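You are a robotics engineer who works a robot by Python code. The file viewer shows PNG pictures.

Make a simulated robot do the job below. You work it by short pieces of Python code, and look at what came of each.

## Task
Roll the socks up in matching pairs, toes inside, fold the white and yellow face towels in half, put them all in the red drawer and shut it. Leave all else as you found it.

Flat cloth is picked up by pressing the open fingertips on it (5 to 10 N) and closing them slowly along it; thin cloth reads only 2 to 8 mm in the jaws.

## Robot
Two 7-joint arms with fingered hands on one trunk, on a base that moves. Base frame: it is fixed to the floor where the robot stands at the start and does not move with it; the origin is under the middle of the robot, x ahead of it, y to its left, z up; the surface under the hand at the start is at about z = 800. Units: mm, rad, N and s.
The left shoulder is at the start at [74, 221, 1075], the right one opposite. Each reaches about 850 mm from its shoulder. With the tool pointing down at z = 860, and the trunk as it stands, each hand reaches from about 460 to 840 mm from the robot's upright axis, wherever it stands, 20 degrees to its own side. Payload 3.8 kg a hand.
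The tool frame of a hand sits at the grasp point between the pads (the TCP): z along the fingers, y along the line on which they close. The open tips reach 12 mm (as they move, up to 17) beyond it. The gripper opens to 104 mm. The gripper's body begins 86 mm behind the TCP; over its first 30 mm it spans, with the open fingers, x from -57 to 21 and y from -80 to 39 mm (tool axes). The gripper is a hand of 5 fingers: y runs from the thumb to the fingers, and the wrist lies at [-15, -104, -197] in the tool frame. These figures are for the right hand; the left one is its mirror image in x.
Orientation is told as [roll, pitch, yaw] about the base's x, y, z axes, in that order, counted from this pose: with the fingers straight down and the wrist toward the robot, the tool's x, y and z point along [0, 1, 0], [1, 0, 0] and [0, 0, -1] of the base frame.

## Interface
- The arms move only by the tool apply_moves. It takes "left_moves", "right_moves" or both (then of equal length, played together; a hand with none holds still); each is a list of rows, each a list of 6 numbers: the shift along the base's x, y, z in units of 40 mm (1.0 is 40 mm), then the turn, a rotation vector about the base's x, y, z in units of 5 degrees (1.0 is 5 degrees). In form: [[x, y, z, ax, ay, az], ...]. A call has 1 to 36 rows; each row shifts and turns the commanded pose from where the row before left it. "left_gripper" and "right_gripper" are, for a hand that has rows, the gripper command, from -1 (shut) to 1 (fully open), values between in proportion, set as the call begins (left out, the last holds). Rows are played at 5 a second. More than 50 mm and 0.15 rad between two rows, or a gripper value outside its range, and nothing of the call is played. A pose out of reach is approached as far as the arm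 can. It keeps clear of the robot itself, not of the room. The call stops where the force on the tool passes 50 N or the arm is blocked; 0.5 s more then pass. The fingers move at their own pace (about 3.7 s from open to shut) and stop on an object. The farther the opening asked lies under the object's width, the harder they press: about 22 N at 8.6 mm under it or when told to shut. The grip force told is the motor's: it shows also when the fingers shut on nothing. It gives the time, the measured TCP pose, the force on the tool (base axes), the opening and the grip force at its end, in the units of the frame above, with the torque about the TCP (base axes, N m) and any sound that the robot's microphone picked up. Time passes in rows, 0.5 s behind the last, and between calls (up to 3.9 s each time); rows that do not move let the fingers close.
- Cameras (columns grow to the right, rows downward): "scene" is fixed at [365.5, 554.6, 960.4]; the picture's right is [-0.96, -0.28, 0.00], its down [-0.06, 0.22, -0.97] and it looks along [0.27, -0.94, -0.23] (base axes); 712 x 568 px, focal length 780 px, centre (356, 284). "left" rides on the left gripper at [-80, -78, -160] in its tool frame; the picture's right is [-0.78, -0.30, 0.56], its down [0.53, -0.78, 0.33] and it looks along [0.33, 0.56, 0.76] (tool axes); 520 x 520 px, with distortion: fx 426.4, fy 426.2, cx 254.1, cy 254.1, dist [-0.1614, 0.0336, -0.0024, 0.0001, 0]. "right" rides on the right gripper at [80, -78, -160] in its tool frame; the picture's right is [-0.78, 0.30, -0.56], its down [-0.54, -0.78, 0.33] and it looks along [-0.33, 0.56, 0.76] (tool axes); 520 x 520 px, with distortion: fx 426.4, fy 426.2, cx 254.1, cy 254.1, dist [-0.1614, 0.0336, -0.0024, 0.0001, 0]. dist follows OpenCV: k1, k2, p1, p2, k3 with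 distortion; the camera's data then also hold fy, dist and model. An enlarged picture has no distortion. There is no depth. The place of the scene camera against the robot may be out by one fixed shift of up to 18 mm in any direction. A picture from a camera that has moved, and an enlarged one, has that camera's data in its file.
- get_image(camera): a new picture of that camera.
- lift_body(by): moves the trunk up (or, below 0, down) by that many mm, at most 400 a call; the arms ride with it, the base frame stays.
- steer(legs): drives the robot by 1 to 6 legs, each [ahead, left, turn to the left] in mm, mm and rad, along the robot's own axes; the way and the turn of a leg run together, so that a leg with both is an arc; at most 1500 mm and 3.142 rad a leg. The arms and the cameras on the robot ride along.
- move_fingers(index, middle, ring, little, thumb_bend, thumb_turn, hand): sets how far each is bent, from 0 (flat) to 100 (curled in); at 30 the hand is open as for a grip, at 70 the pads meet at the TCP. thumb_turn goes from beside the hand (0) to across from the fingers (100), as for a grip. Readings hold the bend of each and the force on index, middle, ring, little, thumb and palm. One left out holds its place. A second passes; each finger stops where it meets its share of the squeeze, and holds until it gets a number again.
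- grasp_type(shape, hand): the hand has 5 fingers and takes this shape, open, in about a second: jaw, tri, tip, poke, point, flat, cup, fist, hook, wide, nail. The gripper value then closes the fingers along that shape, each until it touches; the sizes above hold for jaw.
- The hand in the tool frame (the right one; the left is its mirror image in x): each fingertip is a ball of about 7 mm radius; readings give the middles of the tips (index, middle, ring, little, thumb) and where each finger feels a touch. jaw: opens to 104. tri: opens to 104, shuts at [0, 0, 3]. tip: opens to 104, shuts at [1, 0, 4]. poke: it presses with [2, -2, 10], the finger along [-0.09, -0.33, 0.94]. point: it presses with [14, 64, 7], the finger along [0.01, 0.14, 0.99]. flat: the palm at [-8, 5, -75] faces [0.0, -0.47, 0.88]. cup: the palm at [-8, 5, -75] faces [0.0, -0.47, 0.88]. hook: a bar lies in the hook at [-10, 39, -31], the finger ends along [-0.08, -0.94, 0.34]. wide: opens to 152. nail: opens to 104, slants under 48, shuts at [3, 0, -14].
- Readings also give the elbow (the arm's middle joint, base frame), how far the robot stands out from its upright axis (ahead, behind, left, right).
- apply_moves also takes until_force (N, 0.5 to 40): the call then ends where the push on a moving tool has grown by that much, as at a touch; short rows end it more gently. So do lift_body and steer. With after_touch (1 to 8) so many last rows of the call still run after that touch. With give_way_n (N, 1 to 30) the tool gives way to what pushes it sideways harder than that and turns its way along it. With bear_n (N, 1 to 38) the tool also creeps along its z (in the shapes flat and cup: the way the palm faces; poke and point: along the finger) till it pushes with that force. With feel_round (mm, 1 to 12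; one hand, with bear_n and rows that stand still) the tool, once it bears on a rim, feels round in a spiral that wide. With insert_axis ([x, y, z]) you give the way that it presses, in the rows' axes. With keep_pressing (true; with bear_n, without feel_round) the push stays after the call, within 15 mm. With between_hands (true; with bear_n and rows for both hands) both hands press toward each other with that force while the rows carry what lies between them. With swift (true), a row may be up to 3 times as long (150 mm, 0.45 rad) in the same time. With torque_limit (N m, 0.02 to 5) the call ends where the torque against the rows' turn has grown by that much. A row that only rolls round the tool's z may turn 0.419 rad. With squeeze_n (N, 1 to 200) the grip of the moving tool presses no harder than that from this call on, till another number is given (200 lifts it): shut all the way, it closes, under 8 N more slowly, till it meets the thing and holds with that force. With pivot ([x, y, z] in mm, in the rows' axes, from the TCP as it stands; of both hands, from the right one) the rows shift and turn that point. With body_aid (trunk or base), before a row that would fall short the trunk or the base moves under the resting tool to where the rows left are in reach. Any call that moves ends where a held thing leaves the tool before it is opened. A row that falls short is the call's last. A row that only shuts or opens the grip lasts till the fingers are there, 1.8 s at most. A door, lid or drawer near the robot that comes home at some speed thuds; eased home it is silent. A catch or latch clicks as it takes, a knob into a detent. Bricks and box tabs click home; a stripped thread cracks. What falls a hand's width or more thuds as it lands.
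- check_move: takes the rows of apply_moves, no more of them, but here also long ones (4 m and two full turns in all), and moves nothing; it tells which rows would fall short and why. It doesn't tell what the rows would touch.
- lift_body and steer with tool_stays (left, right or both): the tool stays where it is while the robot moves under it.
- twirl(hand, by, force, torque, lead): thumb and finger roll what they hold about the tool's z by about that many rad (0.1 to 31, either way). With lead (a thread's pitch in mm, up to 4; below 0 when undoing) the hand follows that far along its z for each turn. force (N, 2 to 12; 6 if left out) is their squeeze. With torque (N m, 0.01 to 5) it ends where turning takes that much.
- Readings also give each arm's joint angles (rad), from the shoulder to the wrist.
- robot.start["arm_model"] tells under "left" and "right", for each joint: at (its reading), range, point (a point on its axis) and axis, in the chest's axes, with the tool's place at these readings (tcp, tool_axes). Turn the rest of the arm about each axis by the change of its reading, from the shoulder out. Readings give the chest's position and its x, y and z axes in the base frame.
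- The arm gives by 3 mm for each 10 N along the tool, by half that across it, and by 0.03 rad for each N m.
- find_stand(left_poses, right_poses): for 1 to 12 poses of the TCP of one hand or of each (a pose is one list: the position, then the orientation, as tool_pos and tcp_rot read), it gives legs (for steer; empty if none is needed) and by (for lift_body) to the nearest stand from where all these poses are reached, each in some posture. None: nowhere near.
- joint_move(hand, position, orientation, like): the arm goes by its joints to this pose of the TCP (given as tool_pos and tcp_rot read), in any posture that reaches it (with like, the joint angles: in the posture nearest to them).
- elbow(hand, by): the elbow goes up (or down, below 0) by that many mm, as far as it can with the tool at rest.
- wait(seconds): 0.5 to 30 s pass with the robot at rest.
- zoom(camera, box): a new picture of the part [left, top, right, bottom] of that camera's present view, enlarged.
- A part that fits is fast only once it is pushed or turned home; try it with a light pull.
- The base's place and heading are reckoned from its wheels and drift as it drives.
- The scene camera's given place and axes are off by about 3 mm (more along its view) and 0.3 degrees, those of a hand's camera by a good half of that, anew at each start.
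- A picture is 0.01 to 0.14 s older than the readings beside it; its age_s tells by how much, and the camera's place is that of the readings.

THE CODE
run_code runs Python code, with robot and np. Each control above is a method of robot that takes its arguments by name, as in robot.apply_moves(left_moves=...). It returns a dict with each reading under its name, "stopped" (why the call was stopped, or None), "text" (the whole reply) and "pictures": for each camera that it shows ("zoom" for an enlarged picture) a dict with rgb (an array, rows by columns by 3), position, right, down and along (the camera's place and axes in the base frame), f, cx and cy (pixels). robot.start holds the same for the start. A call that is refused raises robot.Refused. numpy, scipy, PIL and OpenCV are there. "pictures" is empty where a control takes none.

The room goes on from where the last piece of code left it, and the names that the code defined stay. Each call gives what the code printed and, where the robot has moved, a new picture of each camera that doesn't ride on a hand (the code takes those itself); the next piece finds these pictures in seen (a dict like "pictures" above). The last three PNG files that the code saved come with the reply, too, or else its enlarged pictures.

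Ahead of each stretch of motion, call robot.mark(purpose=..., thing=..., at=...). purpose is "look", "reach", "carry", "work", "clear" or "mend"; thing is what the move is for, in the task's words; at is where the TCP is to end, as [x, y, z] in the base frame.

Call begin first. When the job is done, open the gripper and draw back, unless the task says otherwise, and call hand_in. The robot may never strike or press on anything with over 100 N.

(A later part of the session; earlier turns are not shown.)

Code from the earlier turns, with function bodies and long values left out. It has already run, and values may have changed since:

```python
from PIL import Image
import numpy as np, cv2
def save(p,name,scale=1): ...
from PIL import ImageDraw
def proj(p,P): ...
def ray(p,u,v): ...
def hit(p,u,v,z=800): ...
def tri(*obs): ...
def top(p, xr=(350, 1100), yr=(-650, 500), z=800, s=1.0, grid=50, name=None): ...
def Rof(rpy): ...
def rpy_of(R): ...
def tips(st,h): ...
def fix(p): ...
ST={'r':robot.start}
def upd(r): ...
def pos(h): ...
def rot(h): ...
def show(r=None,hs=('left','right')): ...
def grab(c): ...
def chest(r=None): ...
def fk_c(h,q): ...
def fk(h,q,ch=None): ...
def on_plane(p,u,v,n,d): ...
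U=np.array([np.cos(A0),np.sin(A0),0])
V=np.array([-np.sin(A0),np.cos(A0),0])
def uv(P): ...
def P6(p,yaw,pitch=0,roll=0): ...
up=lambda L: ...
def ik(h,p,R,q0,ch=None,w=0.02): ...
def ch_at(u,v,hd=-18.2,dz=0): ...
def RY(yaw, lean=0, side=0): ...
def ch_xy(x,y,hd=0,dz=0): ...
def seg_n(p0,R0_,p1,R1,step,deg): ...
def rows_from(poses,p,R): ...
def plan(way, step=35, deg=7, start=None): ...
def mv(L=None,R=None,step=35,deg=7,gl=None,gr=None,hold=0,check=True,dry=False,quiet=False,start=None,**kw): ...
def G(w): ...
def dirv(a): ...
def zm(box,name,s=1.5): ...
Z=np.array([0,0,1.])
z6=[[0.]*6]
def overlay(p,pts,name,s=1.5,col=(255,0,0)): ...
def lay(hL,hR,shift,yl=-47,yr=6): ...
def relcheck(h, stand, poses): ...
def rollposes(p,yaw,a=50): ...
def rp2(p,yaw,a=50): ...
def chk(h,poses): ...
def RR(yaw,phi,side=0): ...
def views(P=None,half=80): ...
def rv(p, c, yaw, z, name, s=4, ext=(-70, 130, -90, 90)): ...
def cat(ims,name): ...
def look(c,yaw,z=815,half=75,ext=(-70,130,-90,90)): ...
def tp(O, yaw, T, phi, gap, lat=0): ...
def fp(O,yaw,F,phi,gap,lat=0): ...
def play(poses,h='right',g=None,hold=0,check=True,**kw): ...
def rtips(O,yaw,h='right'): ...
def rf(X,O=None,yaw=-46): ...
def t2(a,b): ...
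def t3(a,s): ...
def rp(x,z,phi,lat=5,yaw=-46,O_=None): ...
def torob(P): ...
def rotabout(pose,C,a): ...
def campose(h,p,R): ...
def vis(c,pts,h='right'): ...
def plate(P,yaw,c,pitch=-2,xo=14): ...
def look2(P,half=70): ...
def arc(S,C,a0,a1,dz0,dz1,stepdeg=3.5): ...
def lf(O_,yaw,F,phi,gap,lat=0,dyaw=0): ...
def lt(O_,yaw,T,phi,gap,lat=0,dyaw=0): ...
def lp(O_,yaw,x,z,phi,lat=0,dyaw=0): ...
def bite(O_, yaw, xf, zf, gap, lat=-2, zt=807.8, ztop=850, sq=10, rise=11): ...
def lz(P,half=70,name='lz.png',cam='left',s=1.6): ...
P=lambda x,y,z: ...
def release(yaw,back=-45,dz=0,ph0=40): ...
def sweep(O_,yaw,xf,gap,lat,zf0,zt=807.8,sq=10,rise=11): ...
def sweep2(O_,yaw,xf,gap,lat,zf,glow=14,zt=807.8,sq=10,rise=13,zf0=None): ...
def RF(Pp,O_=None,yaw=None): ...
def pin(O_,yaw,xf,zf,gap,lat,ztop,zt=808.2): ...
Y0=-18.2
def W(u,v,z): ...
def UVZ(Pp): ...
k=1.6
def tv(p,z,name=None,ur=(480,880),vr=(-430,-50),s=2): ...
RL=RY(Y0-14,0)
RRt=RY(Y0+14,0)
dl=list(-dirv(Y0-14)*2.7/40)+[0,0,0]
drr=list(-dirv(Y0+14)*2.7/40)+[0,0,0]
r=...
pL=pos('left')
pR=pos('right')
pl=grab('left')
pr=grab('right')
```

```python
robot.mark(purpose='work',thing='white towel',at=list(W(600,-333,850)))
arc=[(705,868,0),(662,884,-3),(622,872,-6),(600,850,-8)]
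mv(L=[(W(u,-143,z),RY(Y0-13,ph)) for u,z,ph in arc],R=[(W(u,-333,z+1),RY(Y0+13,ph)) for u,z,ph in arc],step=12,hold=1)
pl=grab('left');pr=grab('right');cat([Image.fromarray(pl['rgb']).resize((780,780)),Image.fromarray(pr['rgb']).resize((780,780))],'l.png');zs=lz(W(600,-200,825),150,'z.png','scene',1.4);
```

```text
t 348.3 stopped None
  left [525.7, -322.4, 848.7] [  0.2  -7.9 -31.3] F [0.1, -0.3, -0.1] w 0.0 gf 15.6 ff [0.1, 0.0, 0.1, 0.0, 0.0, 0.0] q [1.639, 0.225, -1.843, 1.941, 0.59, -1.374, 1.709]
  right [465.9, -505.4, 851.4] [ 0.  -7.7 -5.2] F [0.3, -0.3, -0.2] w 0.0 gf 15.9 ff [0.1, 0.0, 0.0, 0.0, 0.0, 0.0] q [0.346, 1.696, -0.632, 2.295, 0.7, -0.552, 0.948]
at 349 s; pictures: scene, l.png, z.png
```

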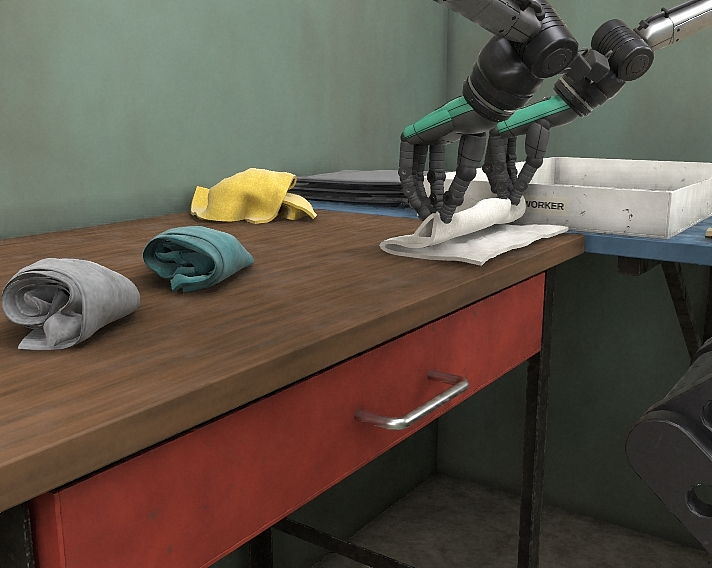

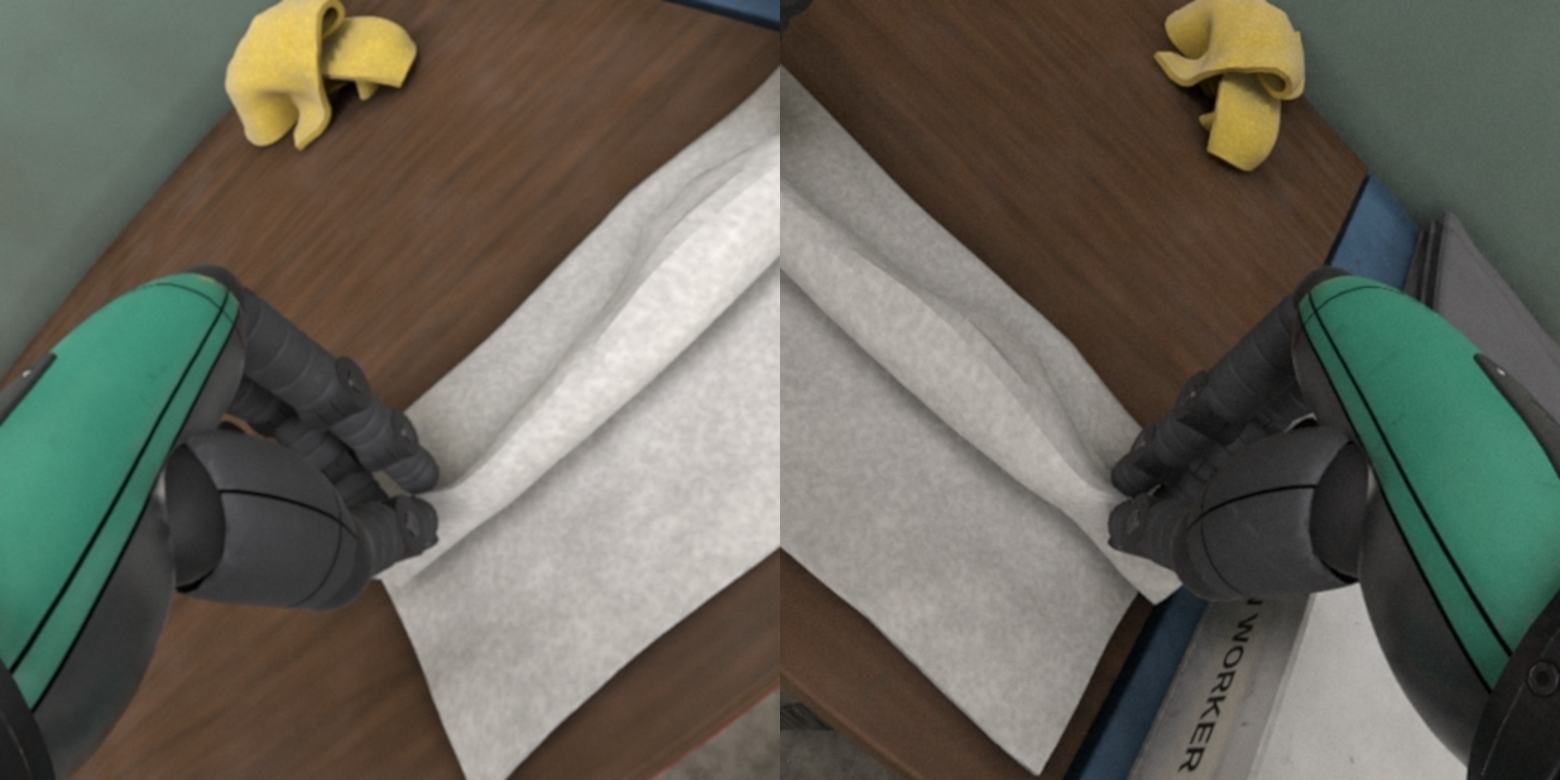

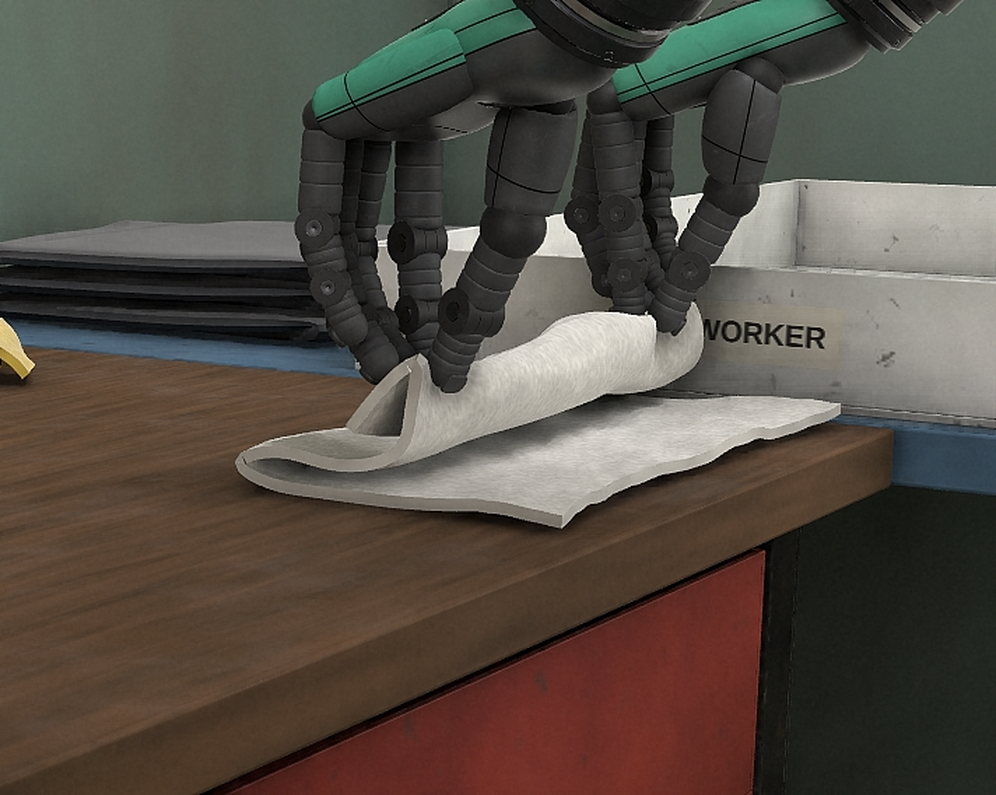

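```python
def onv(p,u_,v_,vv):
    a_=hit(p,u_,v_,800);c=np.array(p['position']);d=a_-c
    t=(vv-c@V)/(d@V);return UVZ(c+d*t)
for nm,(x,y) in (('apex',(237,462)),('corner',(562,520)),('low bend',(395,462)),('hairpin',(418,358)),('flap tip',(348,428))):
    print(nm,onv(zs,x/1.4,y/1.4,-108))
cat([tv(pl,806,ur=(480,760),s=2.2),tv(pr,806,ur=(480,760),s=2.2)],'t.png')
```

```text
apex [ 657.5 -108.   809.1]
corner [ 530.4 -108.   802.6]
low bend [ 593.4 -108.   815.6]
hairpin [ 585.5 -108.   852. ]
flap tip [ 612.2 -108.   825.6]
at 349 s; pictures: t.png
```

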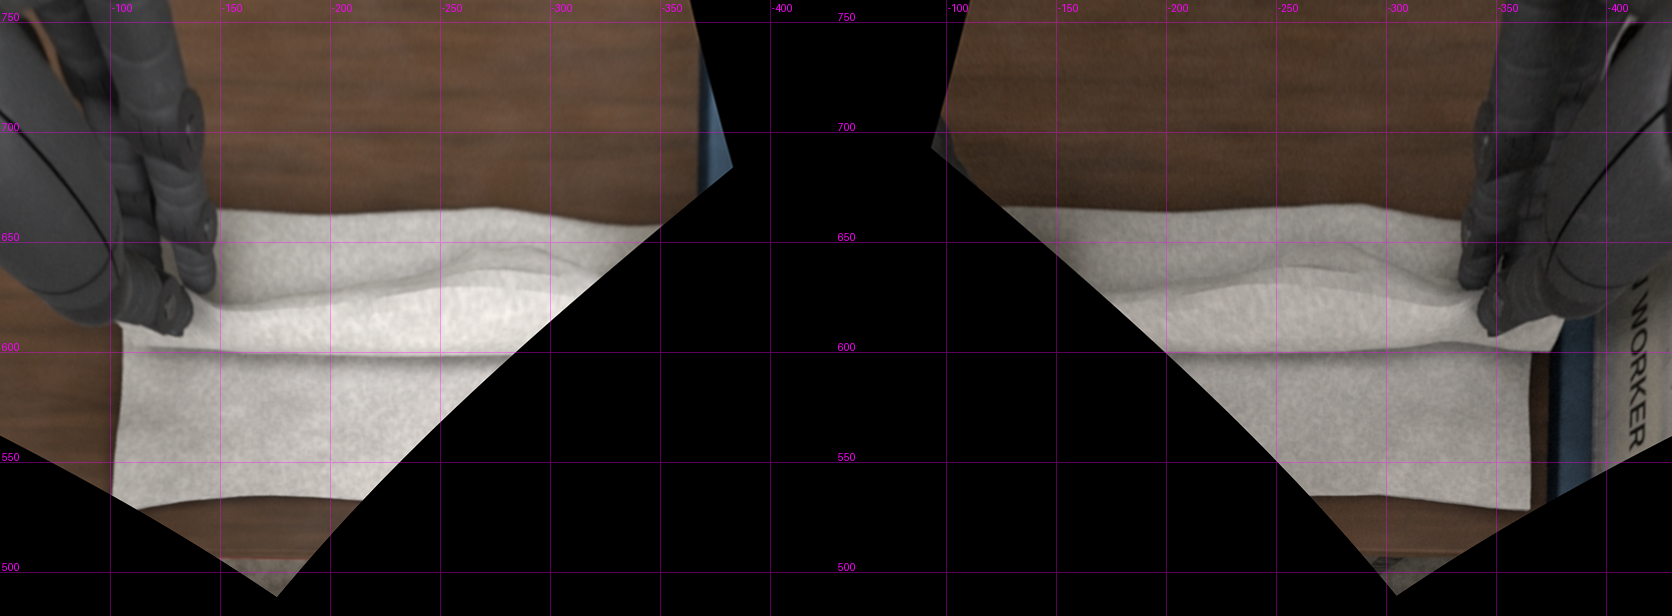

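```python
robot.mark(purpose='work',thing='white towel',at=list(W(577,-333,827)))
arc=[(586,836,-8),(576,826,-8)]
mv(L=[(W(u,-142,z),RY(Y0-12,ph)) for u,z,ph in arc],R=[(W(u,-332,z+1.5),RY(Y0+12,ph)) for u,z,ph in arc],step=7,hold=1)
lz(W(590,-170,820),100,'a.png','scene',1.3)
mv(L=[(W(587,-144,827),RY(Y0-12,0))],R=[(W(587,-330,828.5),RY(Y0+12,0))],step=1.3,gl=G(50),gr=G(50),hold=1)
pl=grab('left');pr=grab('right');cat([Image.fromarray(pl['rgb']).resize((780,780)),Image.fromarray(pr['rgb']).resize((780,780))],'l.png');zs=lz(W(590,-200,820),130,'z.png','scene',1.4);
```

```text
t 350.2 stopped None
  left [502.1, -315.1, 827.2] [ -0.2  -8.3 -30.2] F [0.5, -0.4, 0.4] w 0.0 gf 16.0 ff [0.1, 0.0, 0.1, 0.0, 0.0, 0.0] q [1.585, 0.202, -1.88, 1.976, 0.513, -1.429, 1.789]
  right [443.1, -495.2, 827.4] [-0.3 -8.4 -6.1] F [0.7, -0.7, 0.8] w 0.0 gf 15.5 ff [0.1, 0.0, 0.0, 0.1, 0.0, 0.1] q [0.354, 1.728, -0.77, 2.347, 0.414, -0.525, 1.199]
t 352.4 stopped None
  left [513.3, -320.4, 826.3] [  0.    0.3 -30.2] F [0.0, -0.3, -0.2] w 49.7 gf 0.0 ff [0.0, 0.0, 0.0, 0.0, 0.0, 0.1] q [1.599, 0.202, -1.815, 1.869, 0.721, -1.353, 1.648]
  right [455.2, -497.0, 828.3] [-0.1 -0.2 -6.4] F [0.0, -0.6, -0.2] w 50.2 gf 0.1 ff [0.1, 0.0, 0.0, 0.1, 0.0, 0.1] q [0.346, 1.578, -0.602, 2.269, 0.838, -0.737, 0.791]
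at 352 s; pictures: scene, a.png, l.png, z.png
```

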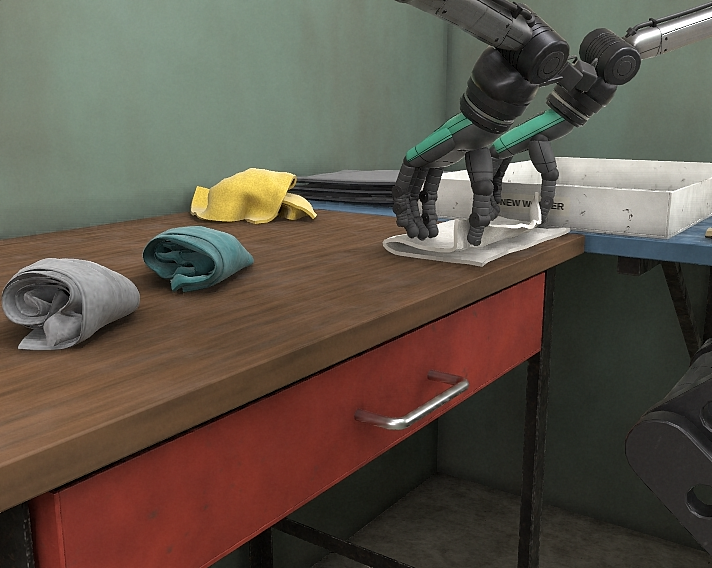

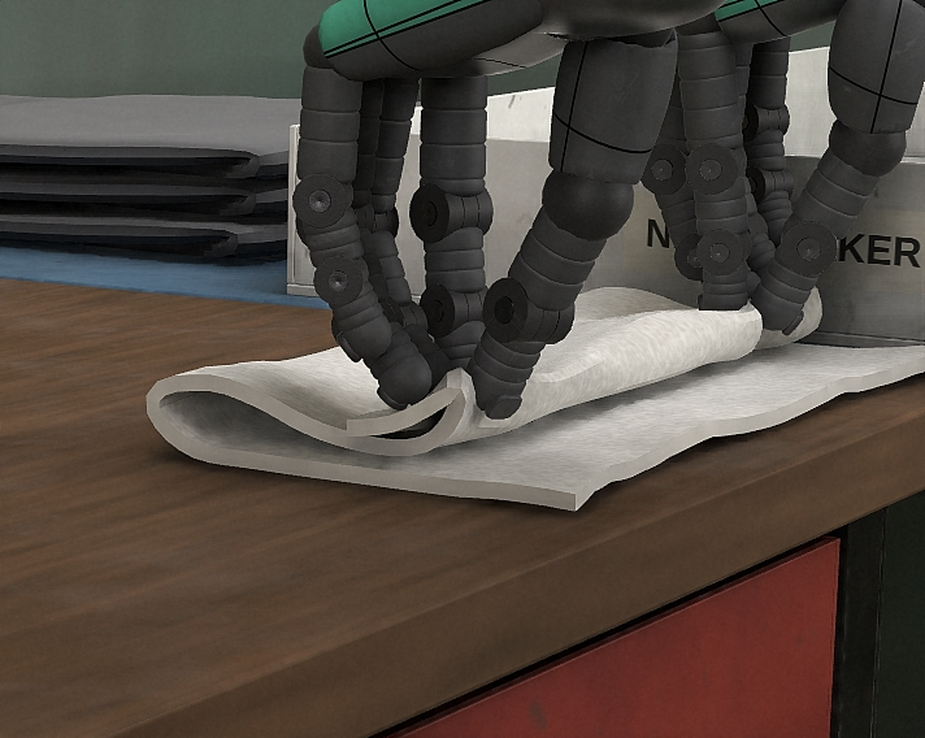

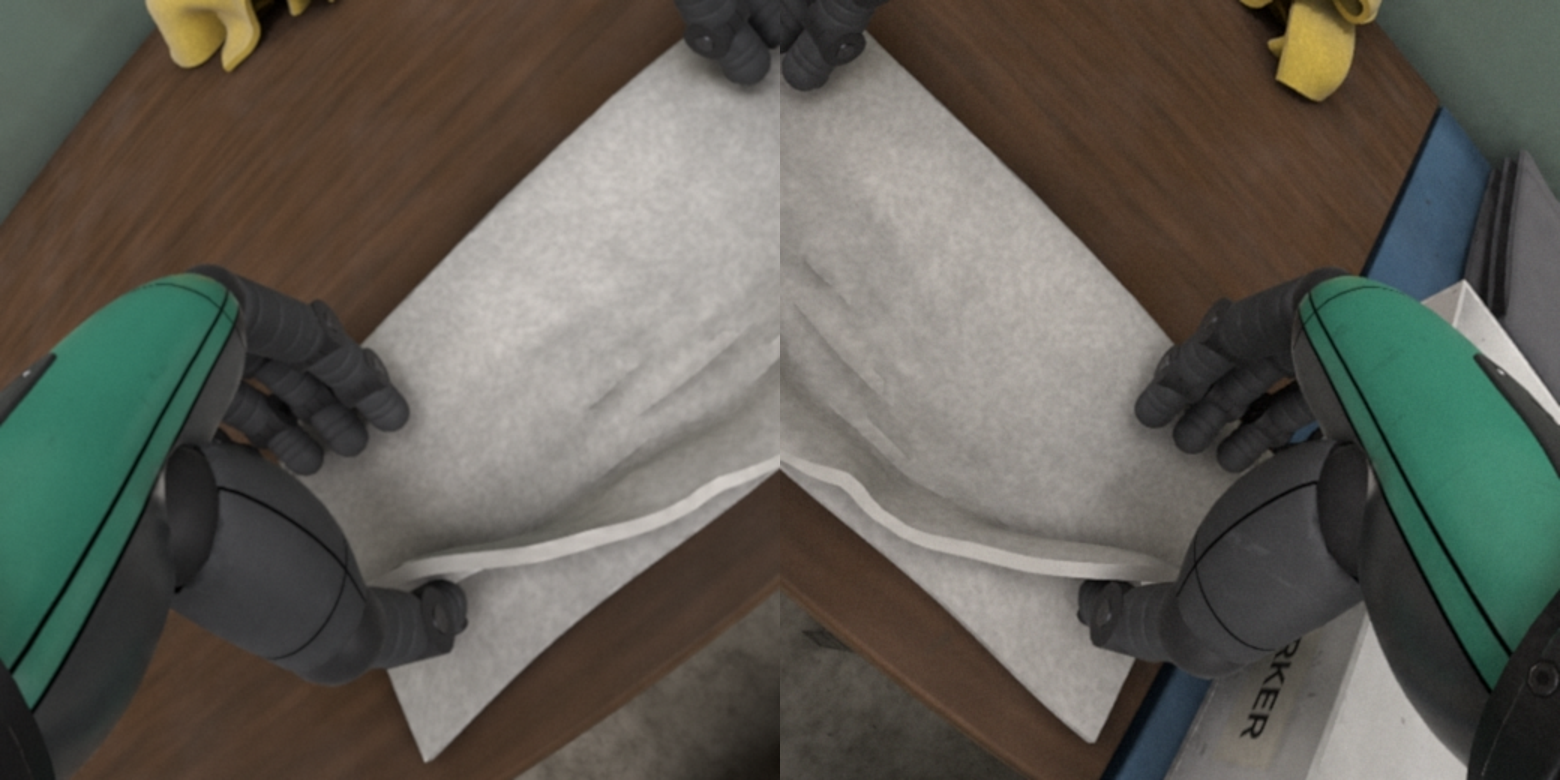

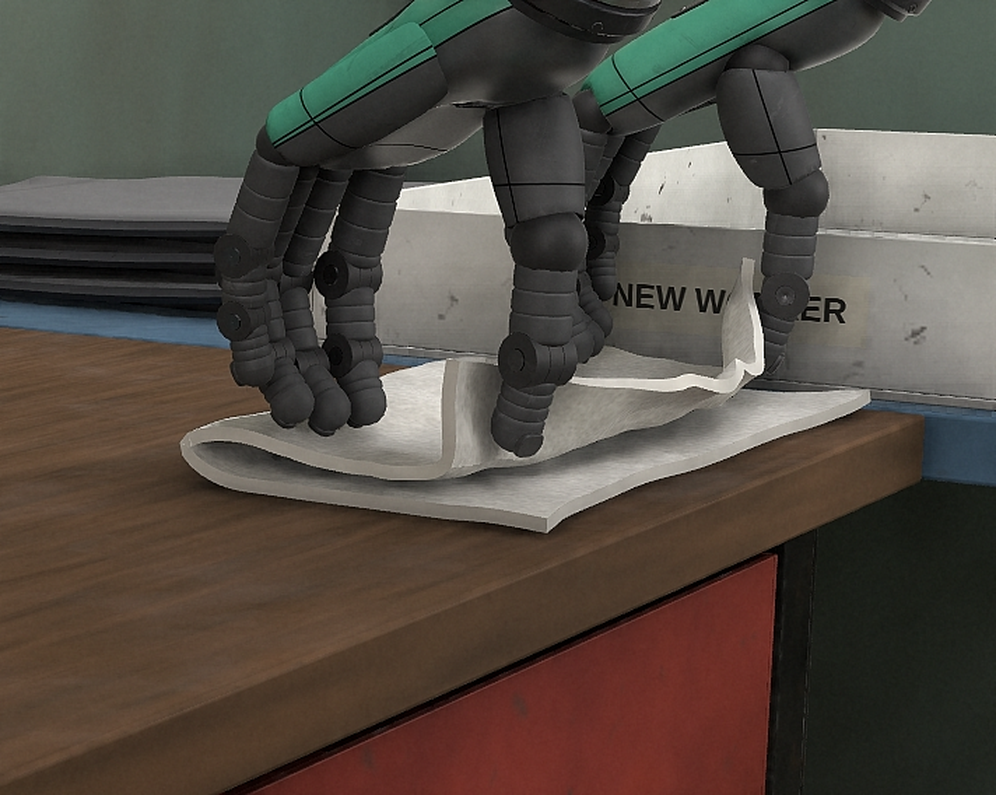

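```python
robot.mark(purpose='work',thing='white towel',at=list(W(513,-330,826)))
arc=[(570,832),(535,831),(514,825)]
mv(L=[(W(u,-142,z),RY(Y0-10,0)) for u,z in arc],R=[(W(u,-331,z+1.5),RY(Y0+10,0)) for u,z in arc],step=[8,8,6],hold=1)
lz(W(570,-170,820),110,'a.png','scene',1.3)
robot.mark(purpose='clear',thing='white towel',at=list(W(560,-325,890)))
mv(L=[(W(515,-142,855),RY(Y0-10,0)),(W(560,-140,895),RY(Y0-12,0))],R=[(W(515,-329,857),RY(Y0+10,0)),(W(570,-325,897),RY(Y0+12,0))],step=[12,20],hold=1)
pl=grab('left');pr=grab('right');cat([tv(pl,812,ur=(480,760),s=2.2),tv(pr,812,ur=(480,760),s=2.2)],'t.png');zs=lz(W(590,-200,820),130,'z.png','scene',1.4);
```

```text
t 355.2 stopped None
  left [444.2, -295.7, 825.1] [  0.1   0.  -28. ] F [0.1, -0.2, -0.3] w 49.7 gf 0.0 ff [0.0, 0.1, 0.0, 0.1, 0.0, 0.0] q [1.562, 0.159, -1.838, 2.049, 0.667, -1.543, 1.838]
  right [384.8, -474.9, 826.8] [ 0.2  0.1 -8. ] F [0.4, -0.7, -0.2] w 50.2 gf 0.1 ff [0.1, 0.0, 0.0, 0.0, 0.1, 0.0] q [0.387, 1.881, -0.841, 2.491, 0.534, -0.571, 1.213]
Traceback (most recent call last):
  File "code121", line 6, in <module>
    mv(L=[(W(515,-142,855),RY(Y0-10,0)),(W(560,-140,895),RY(Y0-12,0))],R=[(W(515,-329,857),RY(Y0+10,0)),(W(570,-325,897),RY(Y0+12,0))],step=[12,20],hold=1)
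    ~~^^^^^^^^^^^^^^^^^^^^^^^^^^^^^^^^^^^^^^^^^^^^^^^^^^^^^^^^^^^^^^^^^^^^^^^^^^^^^^^^^^^^^^^^^^^^^^^^^^^^^^^^^^^^^^^^^^^^^^^^^^^^^^^^^^^^^^^^^^^^^^^^^^^^^
  File "code12", line 33, in mv
    if 'every row is in reach' not in t: raise RuntimeError(t)
                                         ^^^^^^^^^^^^^^^^^^^^^
RuntimeError: right hand would fall short: row 2, 3 (row 2: joint 4 at its end (1 is at the shoulder); short by 6.0 mm and 0.0 rad; another posture of the arm reaches the last pose; with body_aid the robot looks for a place from which the rows are in reach)
left fingertips at the last pose, as now bent (base frame): [[512.0, -329.0, 892.0], [521.0, -314.0, 892.0], [530.0, -300.0, 896.0], [540.0, -288.0, 908.0], [459.0, -291.0, 893.0]]
right fingertips at the last pose, as now bent (base frame): [[472.0, -484.0, 893.0], [471.0, -501.0, 893.0], [470.0, -518.0, 897.0], [469.0, -533.0, 909.0], [407.0, -483.0, 894.0]]
at 355 s; pictures: scene, a.png
```

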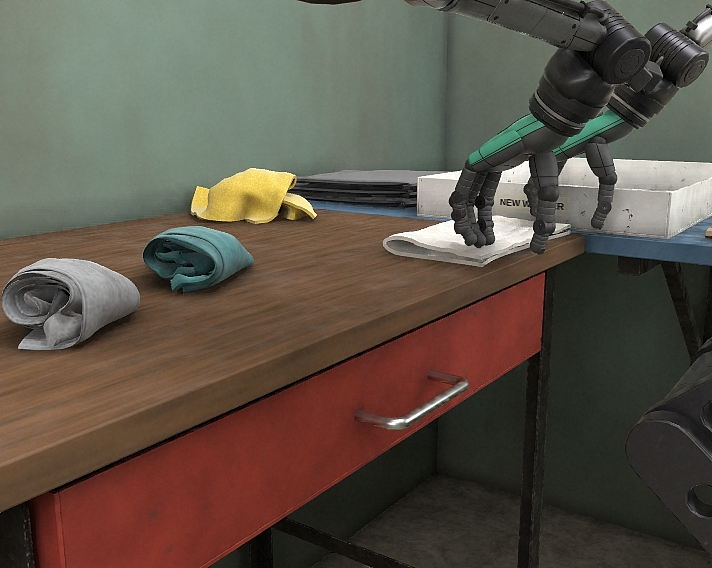

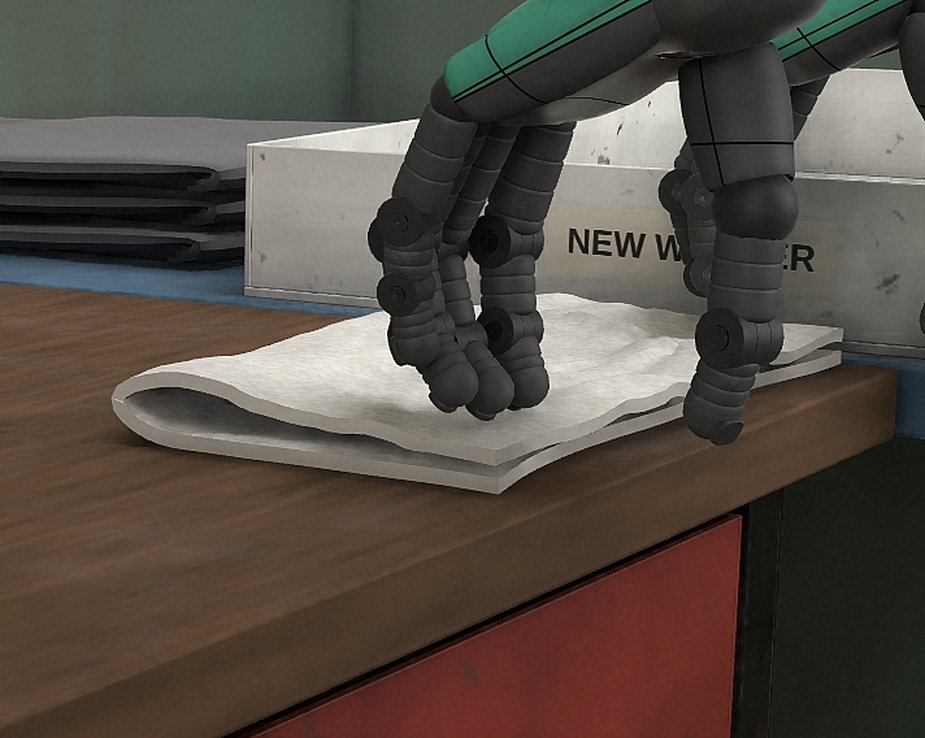

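```python
robot.mark(purpose='reach',thing='yellow towel',at=list(W(850,-285,880)))
L=[(W(522,-142,845),RY(Y0-10,2)),(W(570,-135,890),RY(Y0-12,3)),(W(740,-95,900),RY(Y0-14,0))]
Rr=[(W(524,-329,847),RY(Y0+10,2)),(W(580,-322,895),RY(Y0+10,3)),(W(850,-285,885),RY(Y0+3,0))]
mv(L=L,R=Rr,step=[10,22,32],gl=G(32),gr=G(34),hold=1)
print(ST['r']['left_elbow'],ST['r']['right_elbow'])
pl=grab('left');pr=grab('right')
ya=lz(W(930,-240,820),110,'a.png','right',1.7);yb=lz(W(930,-240,820),110,'b.png','left',1.7);ys=lz(W(940,-240,825),100,'z.png','scene',1.5)
```

```text
t 359.1 stopped None
  left [672.6, -321.7, 900.2] [  0.    0.1 -32.1] F [-0.1, -0.3, -0.2] w 30.8 gf 0.1 ff [0.0, 0.1, 0.0, 0.1, 0.0, 0.0] q [1.691, 0.305, -1.665, 1.52, 0.97, -1.143, 1.14]
  right [717.8, -535.6, 885.7] [  0.1   0.2 -15.4] F [-0.1, -0.6, -0.1] w 35.4 gf 0.0 ff [0.0, 0.1, 0.0, 0.0, 0.0, 0.2] q [1.098, 0.534, -0.658, 1.244, 0.677, -1.239, 0.307]
[552.8, 72.0, 1131.9] [293.0, -509.9, 1009.9]
at 359 s; pictures: scene, a.png, b.png, z.png
```

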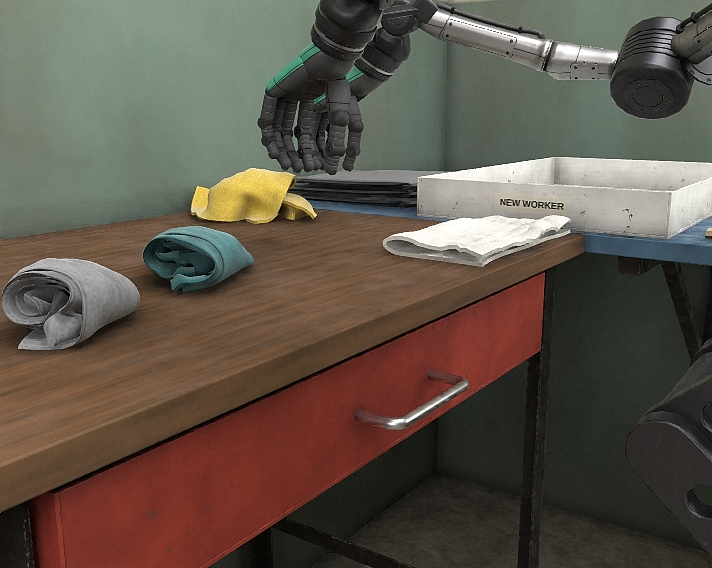

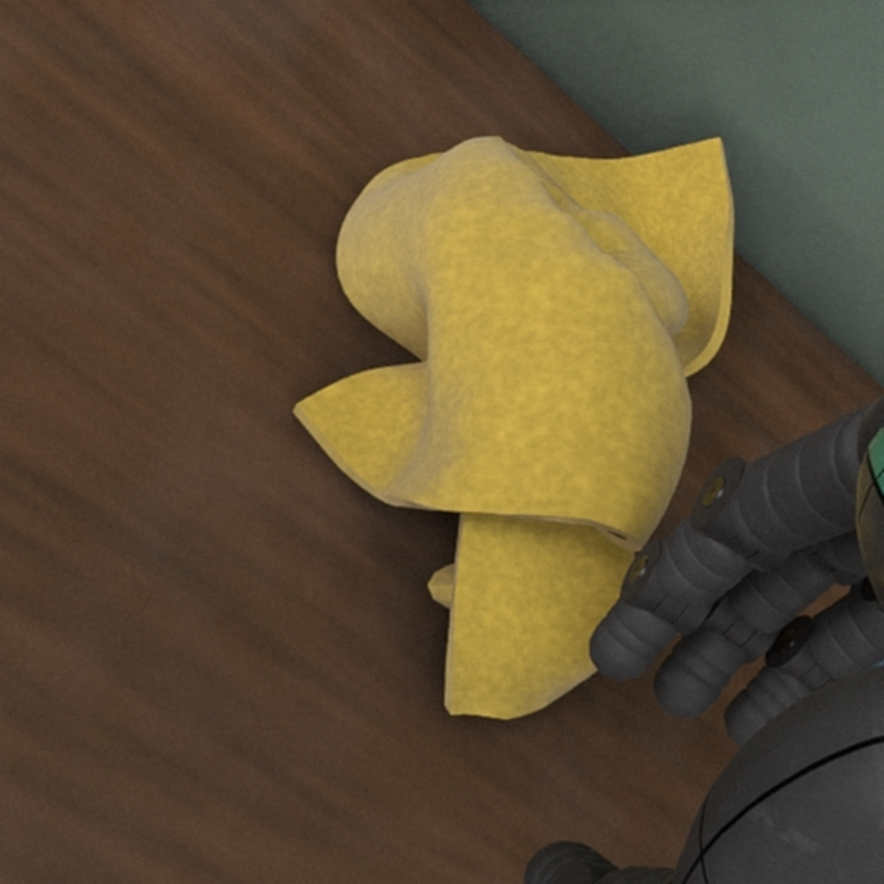

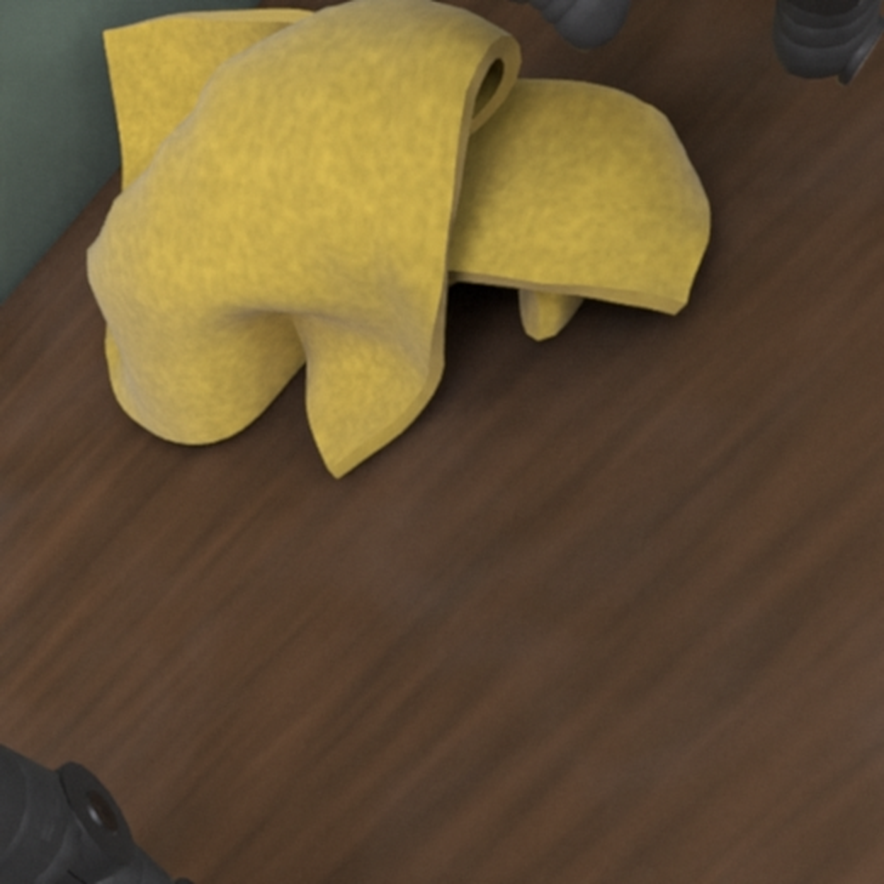

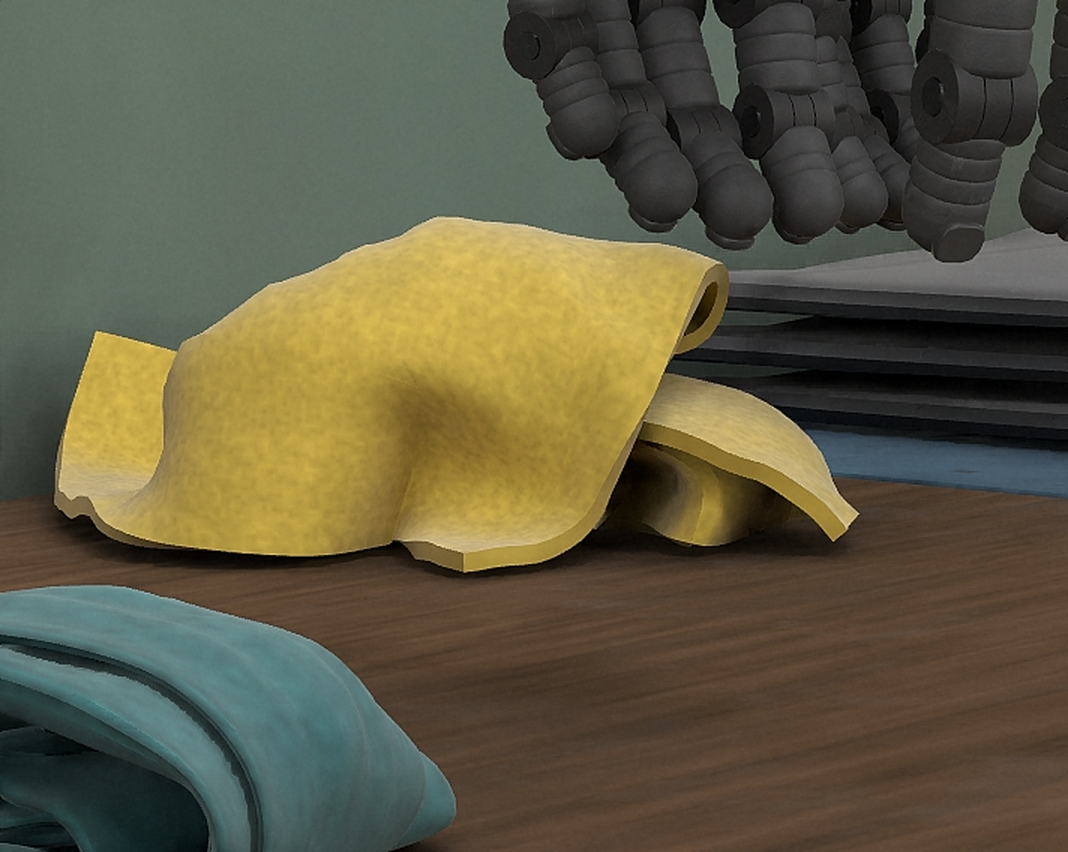

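```python
def shiftcam(p,dv):
    q=dict(p);q['position']=np.array(p['position'])+dv;return q
ybs=shiftcam(yb,-9*V)
for nm,A,B,S in (('R tip',(450,713),(682,310),(847,527)),('hidden',(428,585),(540,338),(700,535)),('N tip',(293,410),(336,476),(465,561)),('F',(720,138),(104,32),(96,332)),('loop',(637,548),(520,55),(727,275))):
    o=tri((ya,A[0]/1.7,A[1]/1.7),(ys,S[0]/1.5,S[1]/1.5));o2=tri((ybs,B[0]/1.7,B[1]/1.7),(ys,S[0]/1.5,S[1]/1.5))
    print(nm,UVZ(o[0]),np.round(o[1],1),UVZ(o2[0]),np.round(o2[1],1),'plane',UVZ(hit(ya,A[0]/1.7,A[1]/1.7,806)))
cat([tv(ya,808,ur=(840,1020),vr=(-340,-160),s=4),tv(ya,828,ur=(840,1020),vr=(-340,-160),s=4)],'t.png')
```

```text
R tip [ 874.  -272.6  804.2] [0.7 0.7] [ 874.6 -273.8  803.7] [1. 1.] plane [ 872.5 -272.5  806. ]
hidden [ 901.2 -251.5  802.8] [0.1 0.1] [ 902.5 -253.7  802.1] [0.5 0.5] plane [ 899.3 -250.9  806. ]
N tip [ 923.5 -196.9  801.1] [1.2 1.2] [ 925.2 -198.6  800.6] [1.2 1.2] plane [ 919.2 -197.8  806. ]
F [1093.3 -252.4  837.2] [1.2 1.2] [1095.1 -253.3  837.6] [0.4 0.4] plane [1139.9 -259.2  806. ]
loop [ 912.1 -279.2  859.1] [1.7 1.7] [ 912.3 -280.9  857.7] [3.1 3.1] plane [ 950.8 -300.   806. ]
at 359 s; pictures: t.png
```

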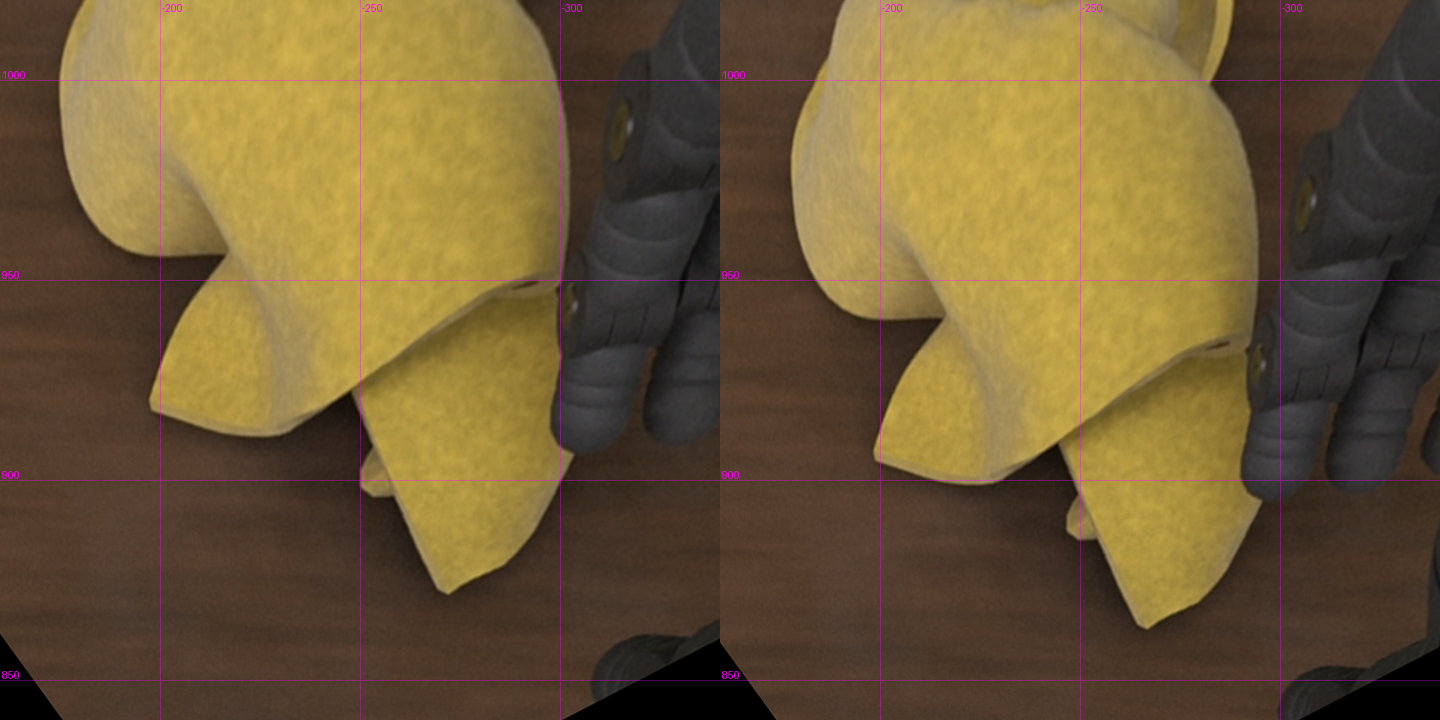

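```python
def rfp(Pf,yaw,phi,gap):
    R=RY(yaw,phi);return (np.array(Pf,float)-R@np.array([0,gap/2+7.2,4.]),R)
yr=Y0-5
robot.mark(purpose='reach',thing='yellow towel',at=list(W(885,-273,818)))
mv(R=[rfp(W(890,-274,856),yr,-10,36),rfp(W(909,-276,834),yr,-10,36),rfp(W(912,-276,818),yr,-10,36)],step=[12,8,5],deg=5,gr=G(36),hold=1)
print(np.array([UVZ(t) for t in tips(ST['r'],'right')]))
lz(W(895,-275,815),70,'a.png','right',1.5);lz(W(895,-275,815),70,'z.png','scene',1.3);lz(W(895,-275,815),70,'b.png','left',1.5);
```

```text
t 361.8 stopped None
  right [757.7, -538.2, 817.3] [ -0.1 -10.2 -23. ] F [-0.1, -0.5, 0.5] w 36.2 gf 0.1 ff [0.0, 0.0, 0.0, 0.0, 0.1, 0.0] q [1.004, 0.44, -0.698, 1.121, 0.394, -0.93, 0.534]
[[ 913.8 -271.   818.1]
 [ 912.  -288.   817.8]
 [ 909.9 -305.1  821.8]
 [ 909.6 -319.6  834.6]
 [ 862.6 -272.7  810. ]]
at 362 s; pictures: scene, a.png, z.png, b.png
```

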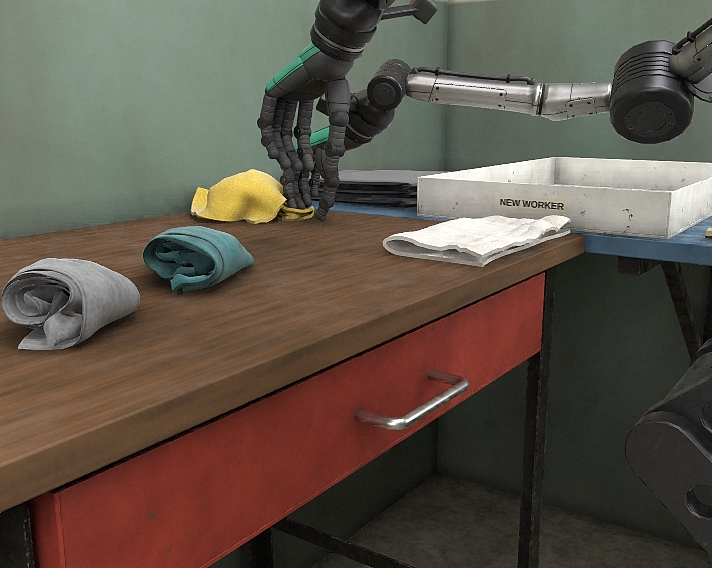

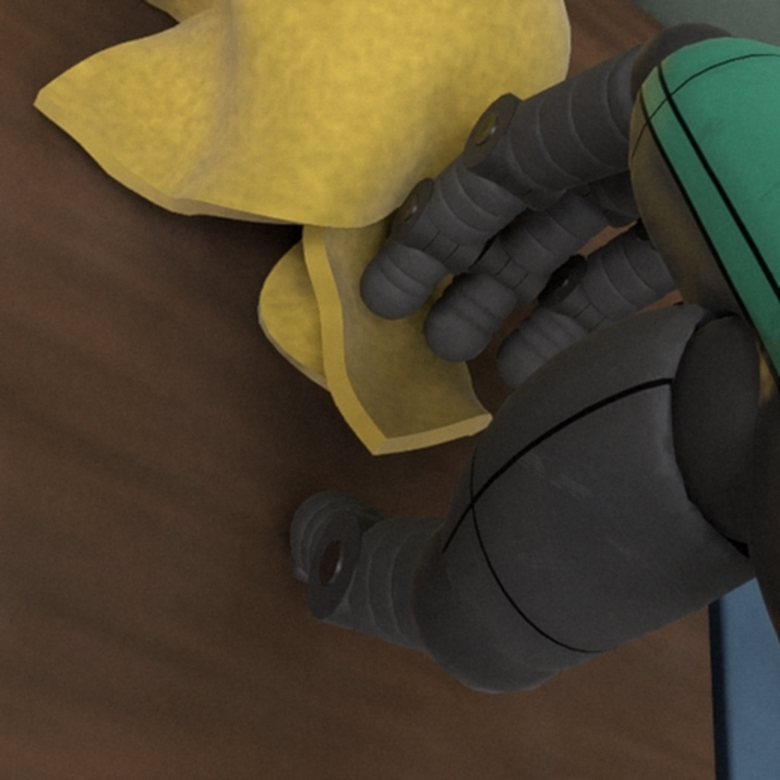

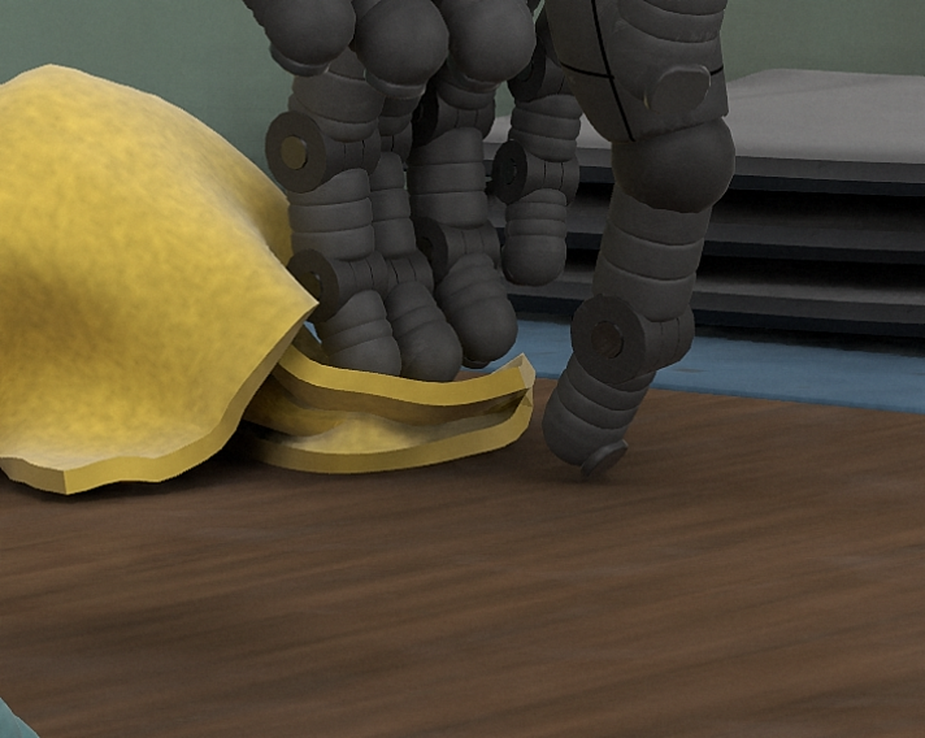

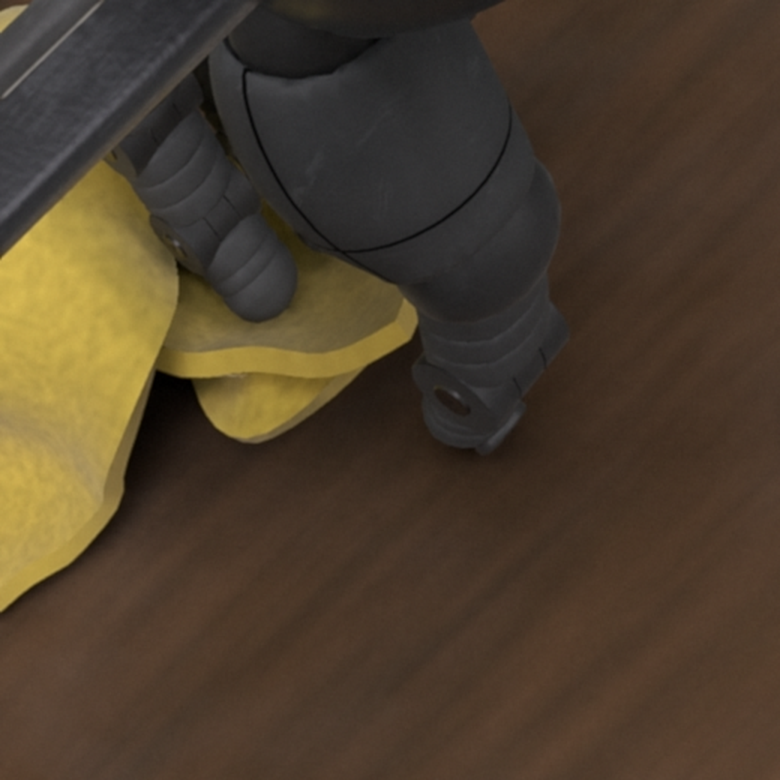

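```python
robot.mark(purpose='work',thing='yellow towel',at=list(W(905,-275,823)))
seq=[(818,-9,30.4),(818,-10.5,24.8),(818,-9,19.2),(818,-3,13.6),(818,3,8),(819,8,2.4),(820,10,0)]
play([rfp(W(912,-276,z),yr,ph,g) for z,ph,g in seq],h='right',g=0,hold=2,squeeze_n=18)
print(np.array([UVZ(t) for t in tips(ST['r'],'right')]))
lz(W(895,-275,815),70,'a.png','right',1.5);lz(W(895,-275,815),70,'z.png','scene',1.3);lz(W(895,-275,815),70,'b.png','left',1.5);
```

```text
Traceback (most recent call last):
  File "code125", line 3, in <module>
    play([rfp(W(912,-276,z),yr,ph,g) for z,ph,g in seq],h='right',g=0,hold=2,squeeze_n=18)
    ~~~~^^^^^^^^^^^^^^^^^^^^^^^^^^^^^^^^^^^^^^^^^^^^^^^^^^^^^^^^^^^^^^^^^^^^^^^^^^^^^^^^^^
  File "code46", line 13, in play
    if 'every row is in reach' not in t: raise RuntimeError(t.split('\n')[0])
                                         ^^^^^^^^^^^^^^^^^^^^^^^^^^^^^^^^^^^^
RuntimeError: right hand would fall short: row 7 (row 7: the arm is stretched; short by 4.0 mm and 0.035 rad; the last pose is in reach with the trunk moved by -150.0 mm; with body_aid the robot looks for a place from which the rows are in reach)
at 362 s; pictures: scene
```

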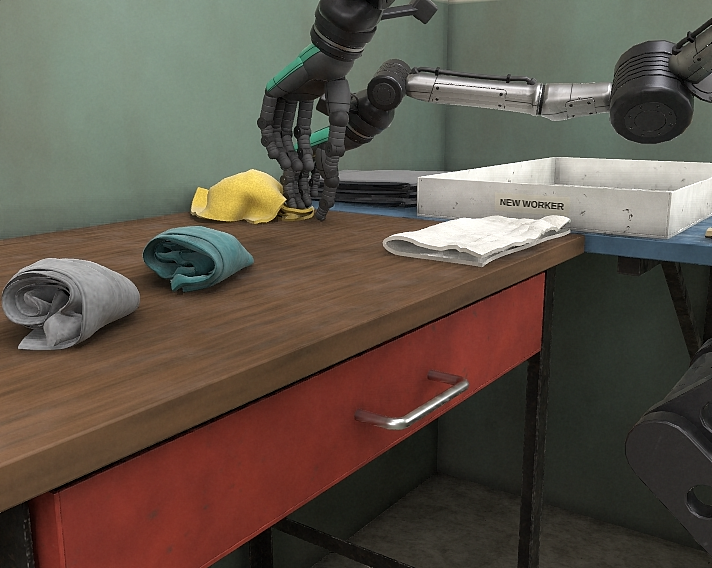

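```python
seq=[(912,818,-9,30.4),(912,818,-10.5,24.8),(912,818,-9,19.2),(911,818,-3,13.6),(910,818,2,8),(909,819,4,2.4),(908,820,4,0)]
play([rfp(W(u,-276,z),yr,ph,g) for u,z,ph,g in seq],h='right',g=0,hold=2,squeeze_n=18)
print(np.array([UVZ(t) for t in tips(ST['r'],'right')]))
lz(W(895,-275,815),70,'a.png','right',1.5);lz(W(895,-275,815),70,'z.png','scene',1.3);lz(W(895,-275,815),70,'b.png','left',1.5);
```

```text
t 364.0 stopped None
  right [769.5, -542.8, 823.5] [ -0.1   4.3 -23.3] F [0.1, -0.7, -0.1] w 0.0 gf 17.6 ff [0.0, 0.1, 0.0, 0.0, 0.0, 0.0] q [1.278, 0.246, -0.689, 0.621, 0.562, -1.051, 0.283]
[[ 905.4 -270.3  818. ]
 [ 901.8 -288.5  818. ]
 [ 897.6 -302.6  823.1]
 [ 898.9 -317.4  835.8]
 [ 892.6 -274.4  820.9]]
at 364 s; pictures: scene, a.png, z.png, b.png
```

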